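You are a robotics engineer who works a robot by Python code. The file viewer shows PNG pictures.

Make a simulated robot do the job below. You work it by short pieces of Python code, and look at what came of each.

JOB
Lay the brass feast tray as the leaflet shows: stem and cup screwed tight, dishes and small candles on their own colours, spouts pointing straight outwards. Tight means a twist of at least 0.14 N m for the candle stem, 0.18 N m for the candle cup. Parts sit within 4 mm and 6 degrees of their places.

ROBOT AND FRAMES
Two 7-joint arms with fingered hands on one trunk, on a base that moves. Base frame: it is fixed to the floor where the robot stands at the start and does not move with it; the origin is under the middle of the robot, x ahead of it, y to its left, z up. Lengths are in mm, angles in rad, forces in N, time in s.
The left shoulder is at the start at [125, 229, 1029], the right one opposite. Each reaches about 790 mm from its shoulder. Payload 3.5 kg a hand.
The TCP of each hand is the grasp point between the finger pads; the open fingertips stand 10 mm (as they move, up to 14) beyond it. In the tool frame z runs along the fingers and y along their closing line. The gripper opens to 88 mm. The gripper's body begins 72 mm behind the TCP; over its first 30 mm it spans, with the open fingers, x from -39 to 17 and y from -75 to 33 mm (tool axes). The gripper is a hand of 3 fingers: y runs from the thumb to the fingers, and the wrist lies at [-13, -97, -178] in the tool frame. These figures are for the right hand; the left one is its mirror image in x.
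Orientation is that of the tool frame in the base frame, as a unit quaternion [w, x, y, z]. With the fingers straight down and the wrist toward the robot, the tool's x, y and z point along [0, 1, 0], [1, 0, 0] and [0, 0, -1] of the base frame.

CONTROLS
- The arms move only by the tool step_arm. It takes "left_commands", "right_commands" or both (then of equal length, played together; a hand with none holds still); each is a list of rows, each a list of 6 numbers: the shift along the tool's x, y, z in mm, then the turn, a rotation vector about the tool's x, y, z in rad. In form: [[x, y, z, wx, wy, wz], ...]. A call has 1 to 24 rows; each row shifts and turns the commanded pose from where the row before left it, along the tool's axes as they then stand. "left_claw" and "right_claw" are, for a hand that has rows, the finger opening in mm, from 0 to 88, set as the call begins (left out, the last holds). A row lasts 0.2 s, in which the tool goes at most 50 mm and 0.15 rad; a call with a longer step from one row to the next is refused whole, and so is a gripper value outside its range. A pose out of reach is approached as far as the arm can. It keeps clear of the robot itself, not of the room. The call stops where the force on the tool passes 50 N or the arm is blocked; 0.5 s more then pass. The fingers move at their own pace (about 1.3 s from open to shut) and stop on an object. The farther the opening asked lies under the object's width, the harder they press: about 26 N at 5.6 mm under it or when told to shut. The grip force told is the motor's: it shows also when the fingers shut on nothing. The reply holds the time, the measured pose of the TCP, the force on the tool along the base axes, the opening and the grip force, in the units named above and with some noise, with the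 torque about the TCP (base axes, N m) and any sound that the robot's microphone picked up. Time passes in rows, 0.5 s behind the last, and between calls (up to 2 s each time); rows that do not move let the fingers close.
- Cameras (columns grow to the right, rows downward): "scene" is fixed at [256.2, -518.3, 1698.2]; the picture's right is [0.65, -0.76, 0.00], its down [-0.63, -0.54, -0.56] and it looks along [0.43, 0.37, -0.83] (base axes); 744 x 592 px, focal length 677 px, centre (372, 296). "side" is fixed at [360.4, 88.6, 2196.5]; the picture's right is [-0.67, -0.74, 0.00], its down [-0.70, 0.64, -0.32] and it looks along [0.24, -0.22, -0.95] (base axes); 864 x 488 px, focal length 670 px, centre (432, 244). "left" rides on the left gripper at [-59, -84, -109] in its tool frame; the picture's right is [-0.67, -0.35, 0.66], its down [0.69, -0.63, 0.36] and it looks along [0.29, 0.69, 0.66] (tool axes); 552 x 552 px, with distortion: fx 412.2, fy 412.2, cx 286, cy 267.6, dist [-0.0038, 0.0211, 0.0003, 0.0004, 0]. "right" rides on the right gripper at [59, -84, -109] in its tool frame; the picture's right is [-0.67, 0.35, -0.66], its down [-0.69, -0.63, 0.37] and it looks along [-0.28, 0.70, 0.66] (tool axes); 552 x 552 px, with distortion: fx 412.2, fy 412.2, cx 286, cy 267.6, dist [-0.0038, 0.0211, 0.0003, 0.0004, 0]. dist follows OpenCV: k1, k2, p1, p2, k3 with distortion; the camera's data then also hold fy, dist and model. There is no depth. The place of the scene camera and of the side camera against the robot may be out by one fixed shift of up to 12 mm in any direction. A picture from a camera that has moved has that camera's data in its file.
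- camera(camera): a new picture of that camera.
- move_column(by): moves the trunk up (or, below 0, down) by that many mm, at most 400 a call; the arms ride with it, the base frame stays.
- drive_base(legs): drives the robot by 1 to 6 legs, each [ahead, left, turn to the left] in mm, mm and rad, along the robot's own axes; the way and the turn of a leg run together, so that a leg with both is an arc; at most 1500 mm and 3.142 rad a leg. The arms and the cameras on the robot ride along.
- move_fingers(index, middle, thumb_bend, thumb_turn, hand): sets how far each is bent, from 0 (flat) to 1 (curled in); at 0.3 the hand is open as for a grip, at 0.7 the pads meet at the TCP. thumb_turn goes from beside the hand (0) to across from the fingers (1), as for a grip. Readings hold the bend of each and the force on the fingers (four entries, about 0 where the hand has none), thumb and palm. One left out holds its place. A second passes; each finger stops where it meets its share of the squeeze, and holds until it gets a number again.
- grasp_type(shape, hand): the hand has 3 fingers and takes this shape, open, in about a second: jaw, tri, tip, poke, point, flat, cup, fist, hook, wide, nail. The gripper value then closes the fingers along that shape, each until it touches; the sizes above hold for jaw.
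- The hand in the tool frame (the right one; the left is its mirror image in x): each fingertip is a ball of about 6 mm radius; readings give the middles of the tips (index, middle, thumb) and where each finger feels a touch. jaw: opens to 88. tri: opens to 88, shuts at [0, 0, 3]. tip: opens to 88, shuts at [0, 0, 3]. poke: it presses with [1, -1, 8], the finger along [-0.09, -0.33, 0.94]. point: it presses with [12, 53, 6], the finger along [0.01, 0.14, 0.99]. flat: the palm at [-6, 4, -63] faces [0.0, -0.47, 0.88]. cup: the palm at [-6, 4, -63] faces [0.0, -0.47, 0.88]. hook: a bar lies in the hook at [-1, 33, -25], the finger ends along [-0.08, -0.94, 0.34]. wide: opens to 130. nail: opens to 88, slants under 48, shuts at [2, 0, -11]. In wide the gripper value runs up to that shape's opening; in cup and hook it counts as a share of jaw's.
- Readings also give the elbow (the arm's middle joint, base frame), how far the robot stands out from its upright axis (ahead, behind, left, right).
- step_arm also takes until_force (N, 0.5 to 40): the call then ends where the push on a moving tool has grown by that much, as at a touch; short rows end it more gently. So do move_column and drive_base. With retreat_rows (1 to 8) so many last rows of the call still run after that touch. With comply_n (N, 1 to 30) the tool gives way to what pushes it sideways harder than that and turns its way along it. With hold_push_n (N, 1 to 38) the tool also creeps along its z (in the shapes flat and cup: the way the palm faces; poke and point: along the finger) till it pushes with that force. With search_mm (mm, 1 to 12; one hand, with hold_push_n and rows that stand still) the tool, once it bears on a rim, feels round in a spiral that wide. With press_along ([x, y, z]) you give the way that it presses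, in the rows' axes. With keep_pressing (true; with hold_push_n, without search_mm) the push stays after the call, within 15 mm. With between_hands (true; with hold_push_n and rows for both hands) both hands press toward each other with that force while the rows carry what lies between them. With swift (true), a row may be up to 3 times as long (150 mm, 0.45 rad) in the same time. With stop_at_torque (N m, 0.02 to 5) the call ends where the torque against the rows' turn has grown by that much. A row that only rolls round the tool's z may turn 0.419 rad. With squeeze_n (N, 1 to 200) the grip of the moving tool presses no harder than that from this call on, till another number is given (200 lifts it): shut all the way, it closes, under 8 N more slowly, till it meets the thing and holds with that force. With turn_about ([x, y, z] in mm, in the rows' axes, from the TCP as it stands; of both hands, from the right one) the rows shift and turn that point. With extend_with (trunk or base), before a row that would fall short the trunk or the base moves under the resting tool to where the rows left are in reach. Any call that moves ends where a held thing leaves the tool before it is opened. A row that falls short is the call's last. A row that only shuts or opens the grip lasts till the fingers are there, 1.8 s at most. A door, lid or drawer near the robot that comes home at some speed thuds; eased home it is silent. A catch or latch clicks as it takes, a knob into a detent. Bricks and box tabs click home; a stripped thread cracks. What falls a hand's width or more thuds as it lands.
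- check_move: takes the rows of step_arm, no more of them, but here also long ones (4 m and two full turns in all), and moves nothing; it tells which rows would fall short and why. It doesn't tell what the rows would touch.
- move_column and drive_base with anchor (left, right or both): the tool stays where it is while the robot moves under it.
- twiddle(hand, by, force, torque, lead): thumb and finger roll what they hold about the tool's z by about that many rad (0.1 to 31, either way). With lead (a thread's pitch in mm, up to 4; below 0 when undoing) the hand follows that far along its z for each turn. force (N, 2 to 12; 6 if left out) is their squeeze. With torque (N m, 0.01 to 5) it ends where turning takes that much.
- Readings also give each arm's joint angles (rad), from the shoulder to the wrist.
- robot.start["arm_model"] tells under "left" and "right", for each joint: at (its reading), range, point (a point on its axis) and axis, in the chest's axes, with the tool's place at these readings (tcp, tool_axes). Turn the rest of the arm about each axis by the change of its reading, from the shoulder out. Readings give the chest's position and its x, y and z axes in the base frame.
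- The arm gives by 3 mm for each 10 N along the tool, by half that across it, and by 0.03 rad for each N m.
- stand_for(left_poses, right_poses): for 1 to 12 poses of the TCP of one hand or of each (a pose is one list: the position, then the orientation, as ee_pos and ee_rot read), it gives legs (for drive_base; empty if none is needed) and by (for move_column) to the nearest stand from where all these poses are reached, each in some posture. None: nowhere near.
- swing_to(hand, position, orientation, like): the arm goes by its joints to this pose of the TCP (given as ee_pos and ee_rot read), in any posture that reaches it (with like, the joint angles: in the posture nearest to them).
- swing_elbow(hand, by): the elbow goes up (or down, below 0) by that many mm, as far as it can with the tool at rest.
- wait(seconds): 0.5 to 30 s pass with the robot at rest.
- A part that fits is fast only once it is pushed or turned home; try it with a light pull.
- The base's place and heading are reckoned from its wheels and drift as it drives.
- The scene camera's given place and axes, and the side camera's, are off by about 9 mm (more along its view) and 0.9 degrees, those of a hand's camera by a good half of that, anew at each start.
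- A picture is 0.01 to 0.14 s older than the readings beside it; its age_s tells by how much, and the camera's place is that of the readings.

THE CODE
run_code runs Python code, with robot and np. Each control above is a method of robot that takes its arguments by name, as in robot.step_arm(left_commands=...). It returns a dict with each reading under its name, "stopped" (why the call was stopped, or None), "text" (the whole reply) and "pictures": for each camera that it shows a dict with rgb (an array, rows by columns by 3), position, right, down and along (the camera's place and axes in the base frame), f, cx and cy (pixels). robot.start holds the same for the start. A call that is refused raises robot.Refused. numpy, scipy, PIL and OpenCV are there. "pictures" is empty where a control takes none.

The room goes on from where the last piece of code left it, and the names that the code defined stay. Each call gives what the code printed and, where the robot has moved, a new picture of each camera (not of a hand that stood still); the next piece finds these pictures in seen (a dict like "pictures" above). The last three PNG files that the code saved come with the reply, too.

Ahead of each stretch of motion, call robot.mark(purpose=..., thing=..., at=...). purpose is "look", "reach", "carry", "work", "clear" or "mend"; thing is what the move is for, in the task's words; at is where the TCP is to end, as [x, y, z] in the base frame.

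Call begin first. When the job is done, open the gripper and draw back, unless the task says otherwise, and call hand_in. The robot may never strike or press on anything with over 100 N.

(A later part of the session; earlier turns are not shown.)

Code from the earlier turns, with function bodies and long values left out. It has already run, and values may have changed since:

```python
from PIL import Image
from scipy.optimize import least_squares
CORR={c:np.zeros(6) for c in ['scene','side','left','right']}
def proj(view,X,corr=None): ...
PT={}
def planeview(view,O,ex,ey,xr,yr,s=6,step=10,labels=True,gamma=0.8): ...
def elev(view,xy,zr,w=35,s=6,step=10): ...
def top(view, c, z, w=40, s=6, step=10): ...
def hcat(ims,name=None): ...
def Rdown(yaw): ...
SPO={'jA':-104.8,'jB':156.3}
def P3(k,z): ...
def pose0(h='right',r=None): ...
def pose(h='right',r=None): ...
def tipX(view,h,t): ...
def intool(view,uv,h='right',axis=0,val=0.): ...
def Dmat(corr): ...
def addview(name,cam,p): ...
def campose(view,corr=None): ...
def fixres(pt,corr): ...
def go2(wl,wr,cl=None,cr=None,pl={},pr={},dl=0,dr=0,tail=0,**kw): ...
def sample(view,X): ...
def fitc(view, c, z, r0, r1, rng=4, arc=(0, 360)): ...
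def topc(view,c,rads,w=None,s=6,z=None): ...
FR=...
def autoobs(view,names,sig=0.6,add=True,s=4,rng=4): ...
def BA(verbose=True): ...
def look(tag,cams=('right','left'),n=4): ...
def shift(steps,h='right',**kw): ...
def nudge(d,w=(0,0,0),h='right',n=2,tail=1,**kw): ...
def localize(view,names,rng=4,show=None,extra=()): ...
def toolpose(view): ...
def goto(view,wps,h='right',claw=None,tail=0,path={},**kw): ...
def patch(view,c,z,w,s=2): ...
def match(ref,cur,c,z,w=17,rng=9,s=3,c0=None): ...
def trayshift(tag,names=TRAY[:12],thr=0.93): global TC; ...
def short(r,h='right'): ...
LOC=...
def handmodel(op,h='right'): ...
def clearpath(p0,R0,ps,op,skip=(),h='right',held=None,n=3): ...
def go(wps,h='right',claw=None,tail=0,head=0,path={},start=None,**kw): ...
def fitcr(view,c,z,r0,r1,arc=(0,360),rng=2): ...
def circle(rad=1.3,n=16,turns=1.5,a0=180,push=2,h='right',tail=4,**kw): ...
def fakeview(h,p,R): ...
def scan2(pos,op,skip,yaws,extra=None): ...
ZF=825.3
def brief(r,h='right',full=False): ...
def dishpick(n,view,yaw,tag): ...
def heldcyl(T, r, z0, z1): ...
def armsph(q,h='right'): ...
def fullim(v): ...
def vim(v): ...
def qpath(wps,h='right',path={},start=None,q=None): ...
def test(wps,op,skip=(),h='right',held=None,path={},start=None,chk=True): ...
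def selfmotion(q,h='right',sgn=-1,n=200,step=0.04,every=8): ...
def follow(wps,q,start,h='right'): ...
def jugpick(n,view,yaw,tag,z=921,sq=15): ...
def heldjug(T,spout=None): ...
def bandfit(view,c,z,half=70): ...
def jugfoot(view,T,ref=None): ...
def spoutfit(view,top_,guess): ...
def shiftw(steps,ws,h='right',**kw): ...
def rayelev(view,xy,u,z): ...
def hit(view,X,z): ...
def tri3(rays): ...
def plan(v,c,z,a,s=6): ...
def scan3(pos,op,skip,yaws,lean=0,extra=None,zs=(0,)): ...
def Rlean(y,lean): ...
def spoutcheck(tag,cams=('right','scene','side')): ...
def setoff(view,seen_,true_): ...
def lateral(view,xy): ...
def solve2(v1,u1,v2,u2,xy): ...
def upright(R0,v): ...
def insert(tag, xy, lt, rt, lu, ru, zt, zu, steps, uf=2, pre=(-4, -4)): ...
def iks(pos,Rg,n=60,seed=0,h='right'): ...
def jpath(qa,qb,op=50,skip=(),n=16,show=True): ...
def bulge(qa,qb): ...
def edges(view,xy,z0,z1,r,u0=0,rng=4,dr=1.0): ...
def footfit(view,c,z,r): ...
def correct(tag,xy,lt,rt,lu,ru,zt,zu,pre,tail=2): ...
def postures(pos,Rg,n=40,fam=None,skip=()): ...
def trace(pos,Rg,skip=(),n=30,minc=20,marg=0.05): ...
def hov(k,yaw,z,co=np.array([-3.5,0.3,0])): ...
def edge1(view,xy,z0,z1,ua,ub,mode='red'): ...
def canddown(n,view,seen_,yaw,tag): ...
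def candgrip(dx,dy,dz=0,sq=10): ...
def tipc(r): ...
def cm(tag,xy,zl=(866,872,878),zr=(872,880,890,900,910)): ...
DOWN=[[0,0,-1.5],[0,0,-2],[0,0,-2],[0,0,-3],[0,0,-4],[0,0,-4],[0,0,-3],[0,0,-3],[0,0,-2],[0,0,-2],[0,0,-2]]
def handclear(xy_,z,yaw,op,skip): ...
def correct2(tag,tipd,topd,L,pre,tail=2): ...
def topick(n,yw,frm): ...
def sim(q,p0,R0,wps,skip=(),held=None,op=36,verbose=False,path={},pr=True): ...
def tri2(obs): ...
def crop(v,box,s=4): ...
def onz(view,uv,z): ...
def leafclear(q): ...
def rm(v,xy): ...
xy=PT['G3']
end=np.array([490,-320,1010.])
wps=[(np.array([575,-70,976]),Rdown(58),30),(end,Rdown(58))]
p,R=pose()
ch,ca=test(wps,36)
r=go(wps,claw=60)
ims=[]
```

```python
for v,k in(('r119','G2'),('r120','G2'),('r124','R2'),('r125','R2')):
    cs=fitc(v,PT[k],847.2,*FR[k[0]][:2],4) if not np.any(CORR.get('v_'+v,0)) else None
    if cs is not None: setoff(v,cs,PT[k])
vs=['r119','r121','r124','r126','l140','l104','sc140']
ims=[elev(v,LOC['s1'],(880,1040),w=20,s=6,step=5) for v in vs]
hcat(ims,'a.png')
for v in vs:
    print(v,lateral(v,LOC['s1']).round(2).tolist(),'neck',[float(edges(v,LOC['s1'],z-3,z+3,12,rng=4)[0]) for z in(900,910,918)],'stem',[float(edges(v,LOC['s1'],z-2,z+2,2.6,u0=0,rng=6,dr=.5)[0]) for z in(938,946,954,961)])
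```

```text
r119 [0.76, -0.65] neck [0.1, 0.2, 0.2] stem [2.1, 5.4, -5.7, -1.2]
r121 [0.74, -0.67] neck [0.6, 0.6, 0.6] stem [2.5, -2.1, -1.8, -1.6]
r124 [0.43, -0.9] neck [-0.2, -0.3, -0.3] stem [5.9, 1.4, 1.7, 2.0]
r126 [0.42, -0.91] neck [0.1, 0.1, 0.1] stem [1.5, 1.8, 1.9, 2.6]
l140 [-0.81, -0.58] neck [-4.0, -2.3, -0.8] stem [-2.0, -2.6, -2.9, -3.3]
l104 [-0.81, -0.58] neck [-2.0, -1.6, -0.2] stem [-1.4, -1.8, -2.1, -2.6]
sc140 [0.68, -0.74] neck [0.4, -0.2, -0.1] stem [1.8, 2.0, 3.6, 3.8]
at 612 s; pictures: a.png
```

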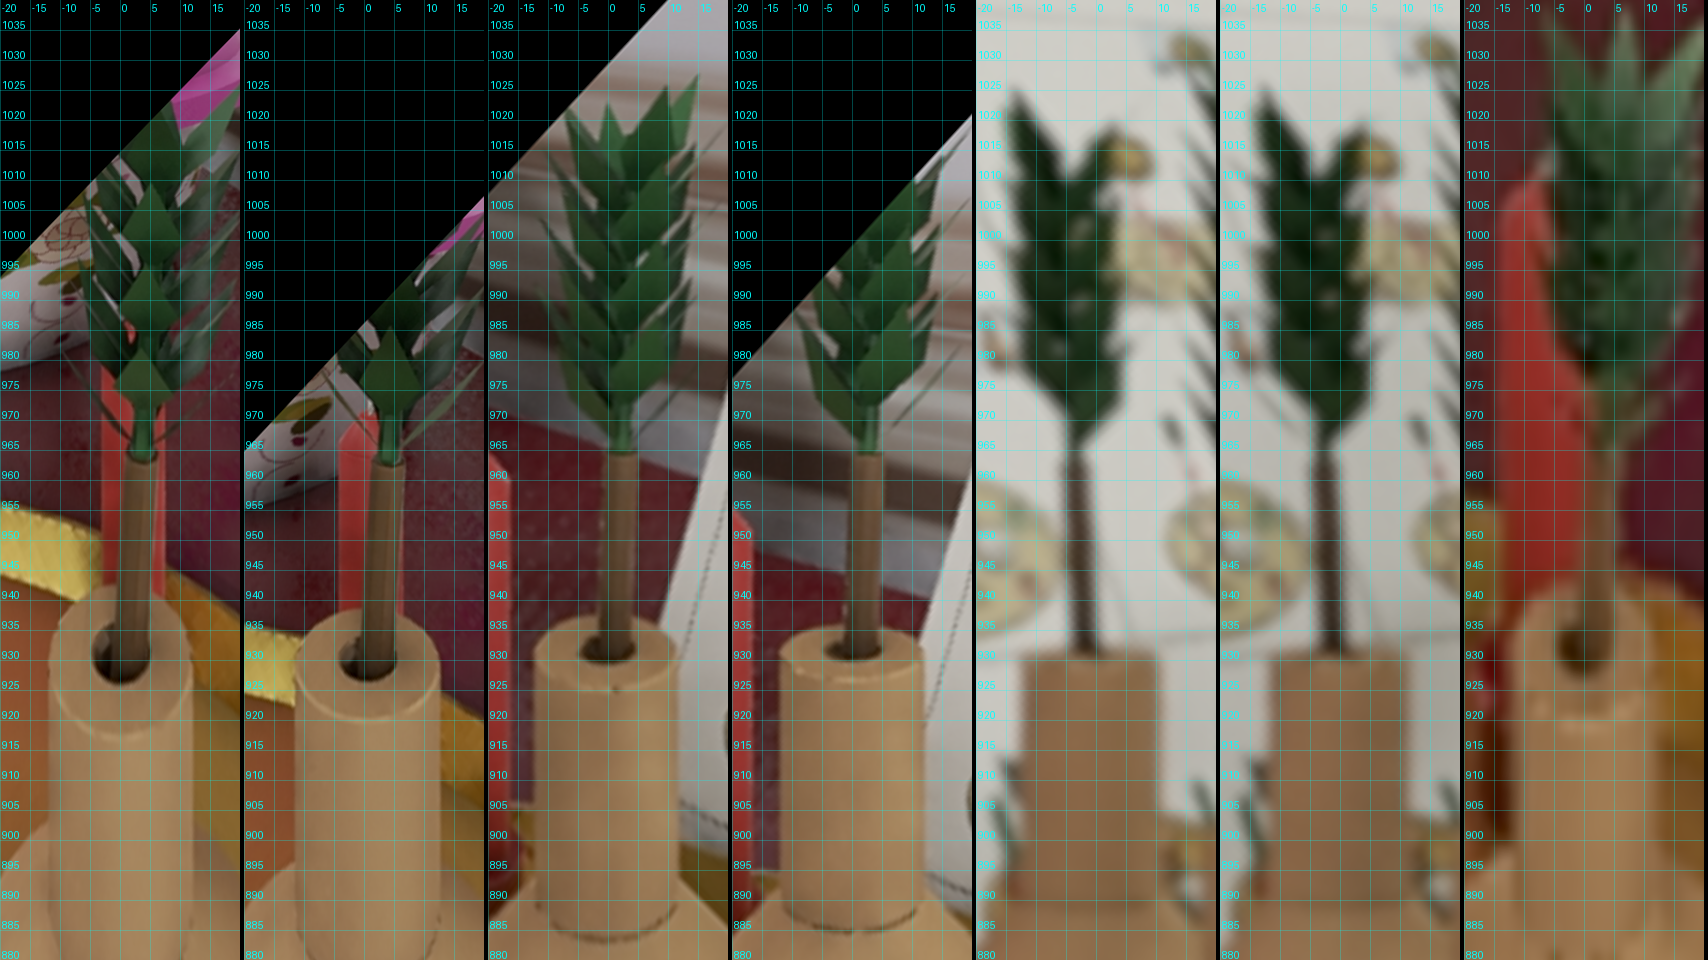

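```python
for v,k in(('r135','G3'),('r126','R2')):
    if v=='r135': setoff(v,[599.3,-11.3],PT[k])
    else: setoff(v,[700.6,-118.0],PT[k])
ims=[]
for j,vs in(('jA',('sd140','sc140','r135','r126')),('jB',('sd140','sc140','r135','l140'))):
    c=PT[j]; a=np.arctan2(c[1]-24.3,c[0]-741.0); e=np.array([np.cos(a),np.sin(a),0]); f=np.array([-e[1],e[0],0]); row=[]
    print(j,np.degrees(a))
    for v in vs: row.append(planeview(v,[c[0],c[1],904.5],f,e,(-25,25),(10,65),8,5))
    ims.append(hcat(row))
o_=Image.new('RGB',(ims[0].size[0],ims[0].size[1]*2+4)); o_.paste(ims[0],(0,0)); o_.paste(ims[1],(0,ims[0].size[1]+4)); o_.save('a.png')
```

```text
jA -135.2669038745426
jB 104.28447708188774
at 612 s; pictures: a.png
```

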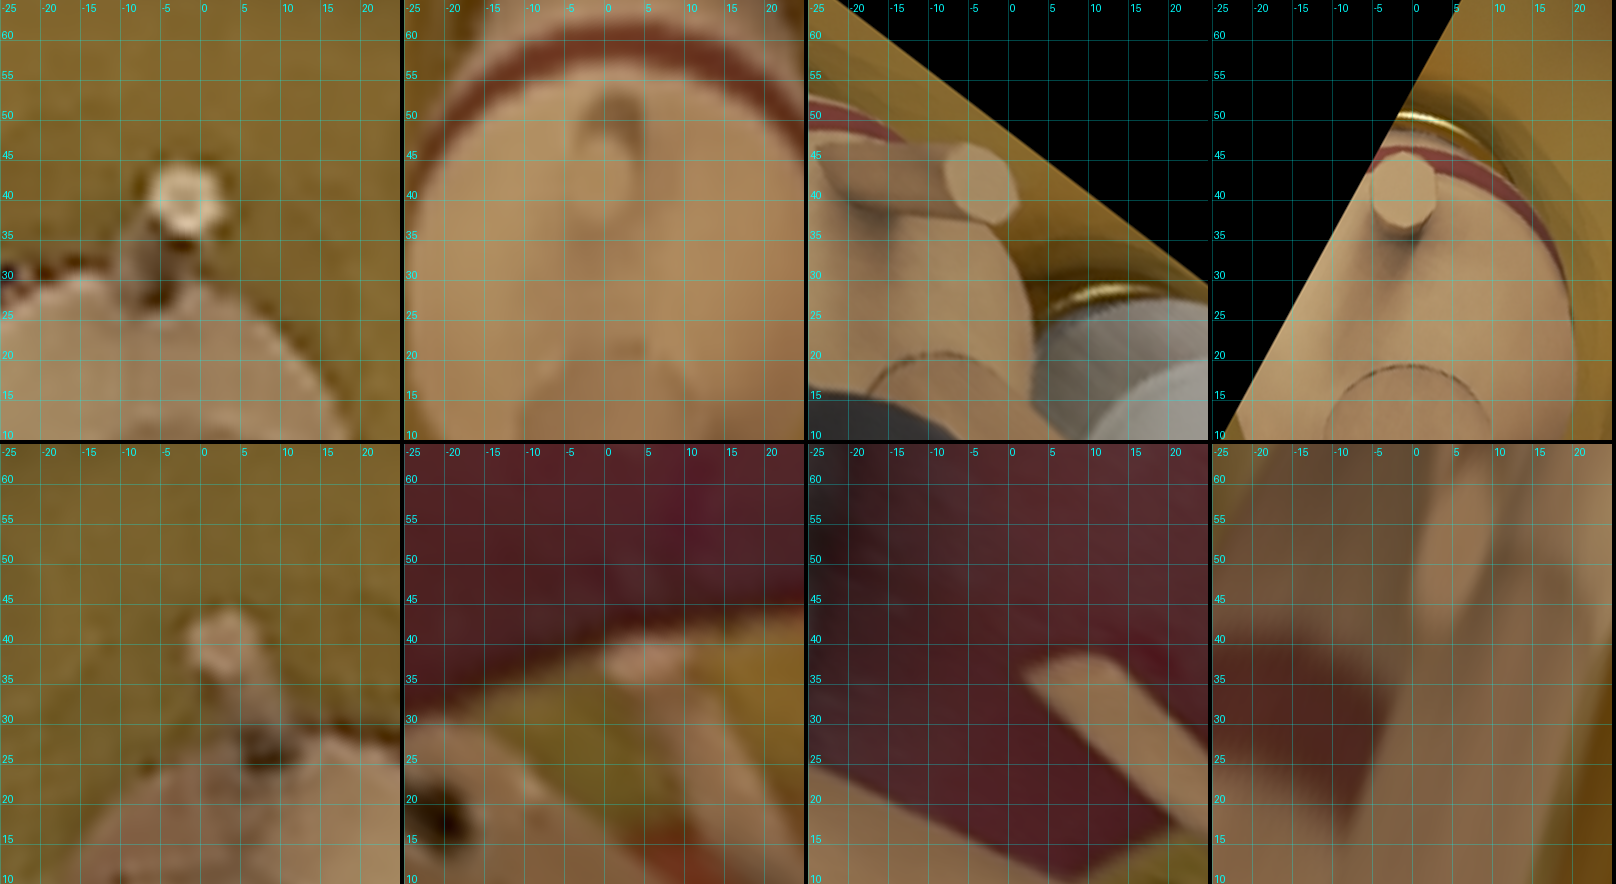

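```python
for j,obs in(('jA',{'sd140':(-2,40),'sc140':(-0.5,43.2),'r135':(-3.4,42),'r126':(-1,41.2)}),('jB',{'sd140':(2.8,40),'sc140':(5,38),'r135':(7.5,36.3),'l140':(4.8,51.5)})):
    c=PT[j]; a=np.arctan2(c[1]-24.3,c[0]-741.0); e=np.array([np.cos(a),np.sin(a),0]); f=np.array([-e[1],e[0],0]); O=np.array([c[0],c[1],904.5])
    uv={v:proj(v,O+f*u[0]+e*u[1]) for v,u in obs.items()}
    s=least_squares(lambda X:np.concatenate([proj(v,X)-uv[v] for v in uv]),O+40*e); X=s.x
    print(j,X,'lateral %.1f radial %.1f -> off by %.1f deg'%((X-O)@f,(X-O)@e,np.degrees(np.arctan2((X-O)@f,(X-O)@e))),s.fun.round(1))
# jug body / neck centres in the same views
ims=[]
for j in('jA','jB'):
    c=PT[j]; a=np.arctan2(c[1]-24.3,c[0]-741.0); e=np.array([np.cos(a),np.sin(a),0]); f=np.array([-e[1],e[0],0])
    for z in(900.5,862): ims.append(planeview('sd140',[c[0],c[1],z],f,e,(-35,35),(-35,55),6,5))
hcat(ims,'a.png')
```

```text
jA [647.4 -67.2 901.1] lateral -0.9 radial 39.8 -> off by -1.2 deg [ 0.1 -0.1 -0.1 -0.4  0.2 -0.4 -0.1  0.4]
jB [707.9 149.8 900.6] lateral 1.1 radial 40.2 -> off by 1.6 deg [-0.3 -0.1  0.5 -0.3 -0.  -0.2  0.3 -0.1]
at 612 s; pictures: a.png
```

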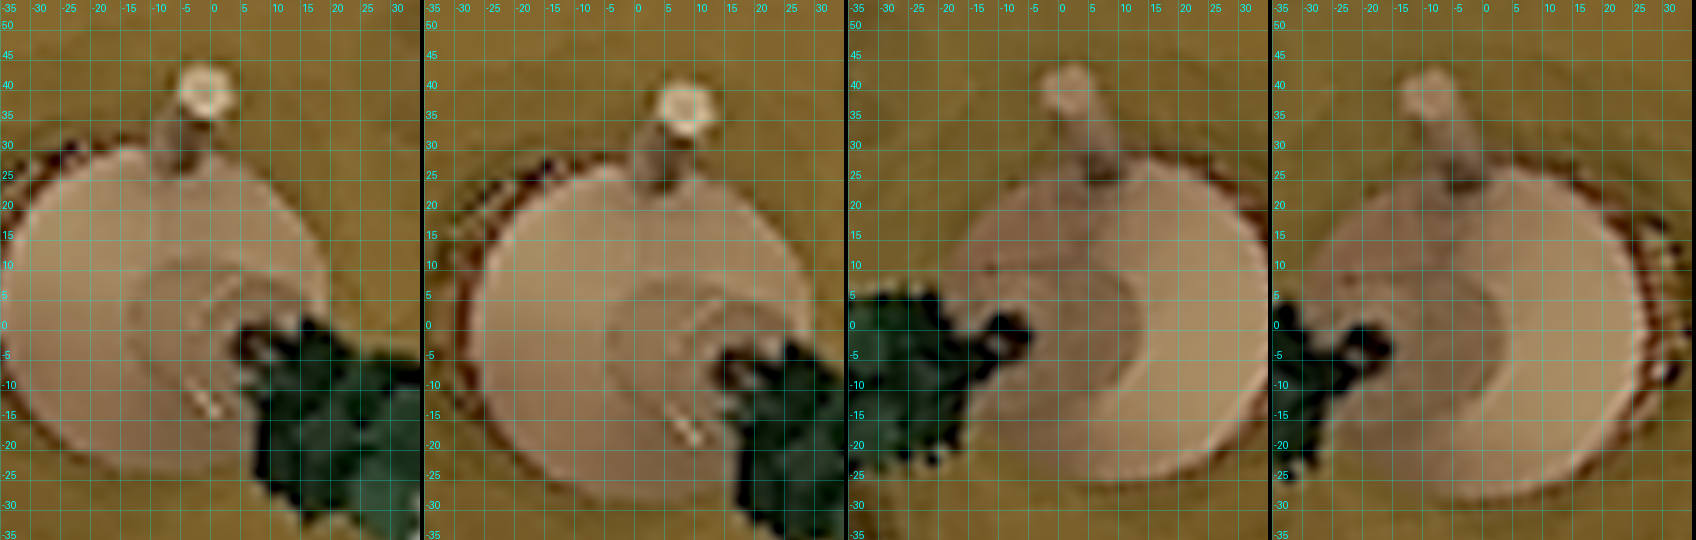

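```python
robot.mark(purpose='clear',thing='feast tray',at=[639,330,946])
r=robot.step_arm(left_commands=[[0]*6],left_claw=60); brief(r,'left')
```

```text
left t 612.7 pos [637.6 329.8 945.6] yaw -63.4 tilt [ 13.2 -26.4] F [0.05, 0.15, -0.17] open 60.1 ff [0.0, 0.0, 0.0, 0.0] q [0.72, 0.99, -1.09, 1.93, 1.92, -0.35, -0.77] elbow [ 375.  686. 1120.] stopped: None
at 613 s; pictures: scene, left, side
```

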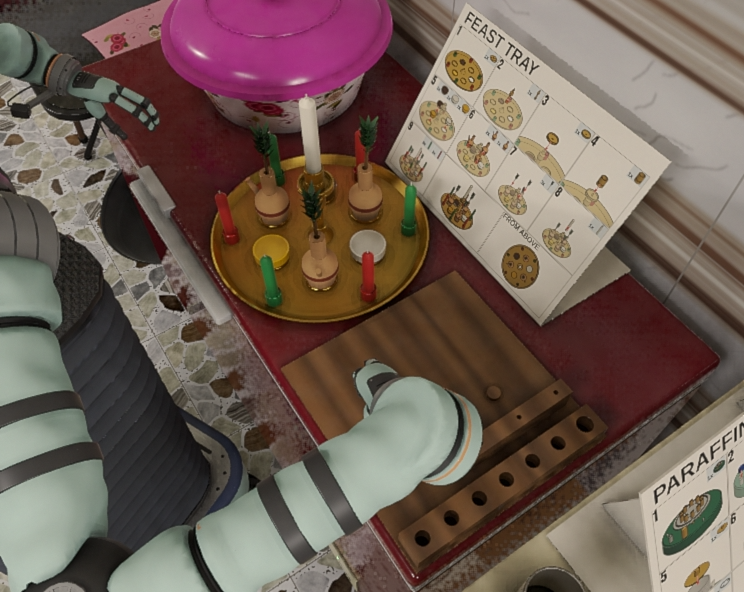

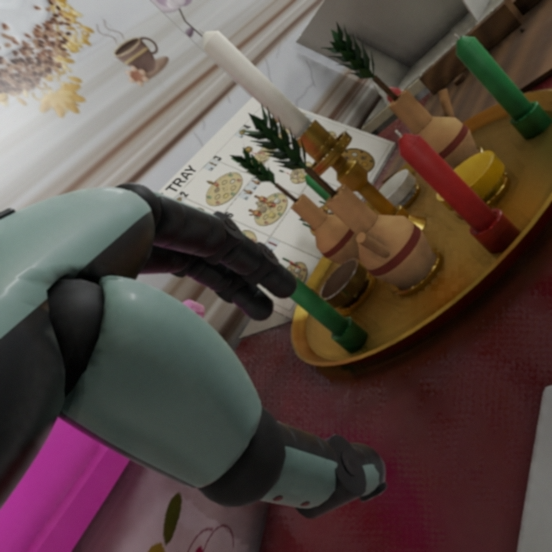

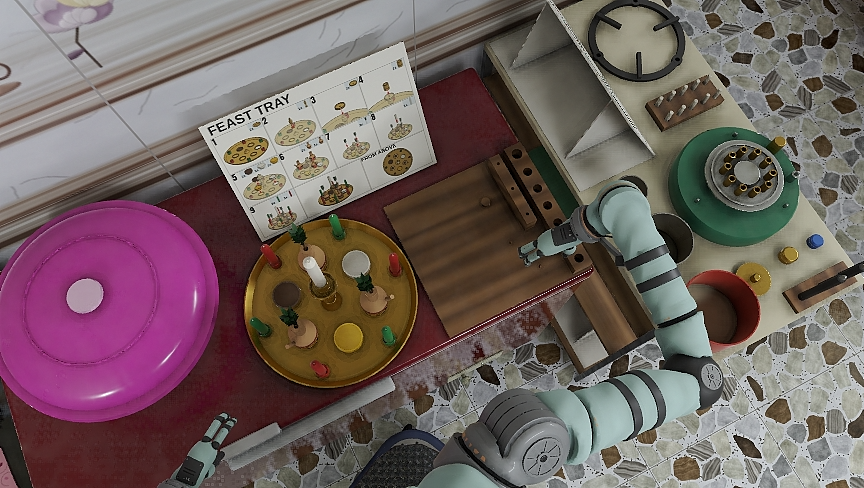

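Request:
hand_in()

```text
Handed in.
```

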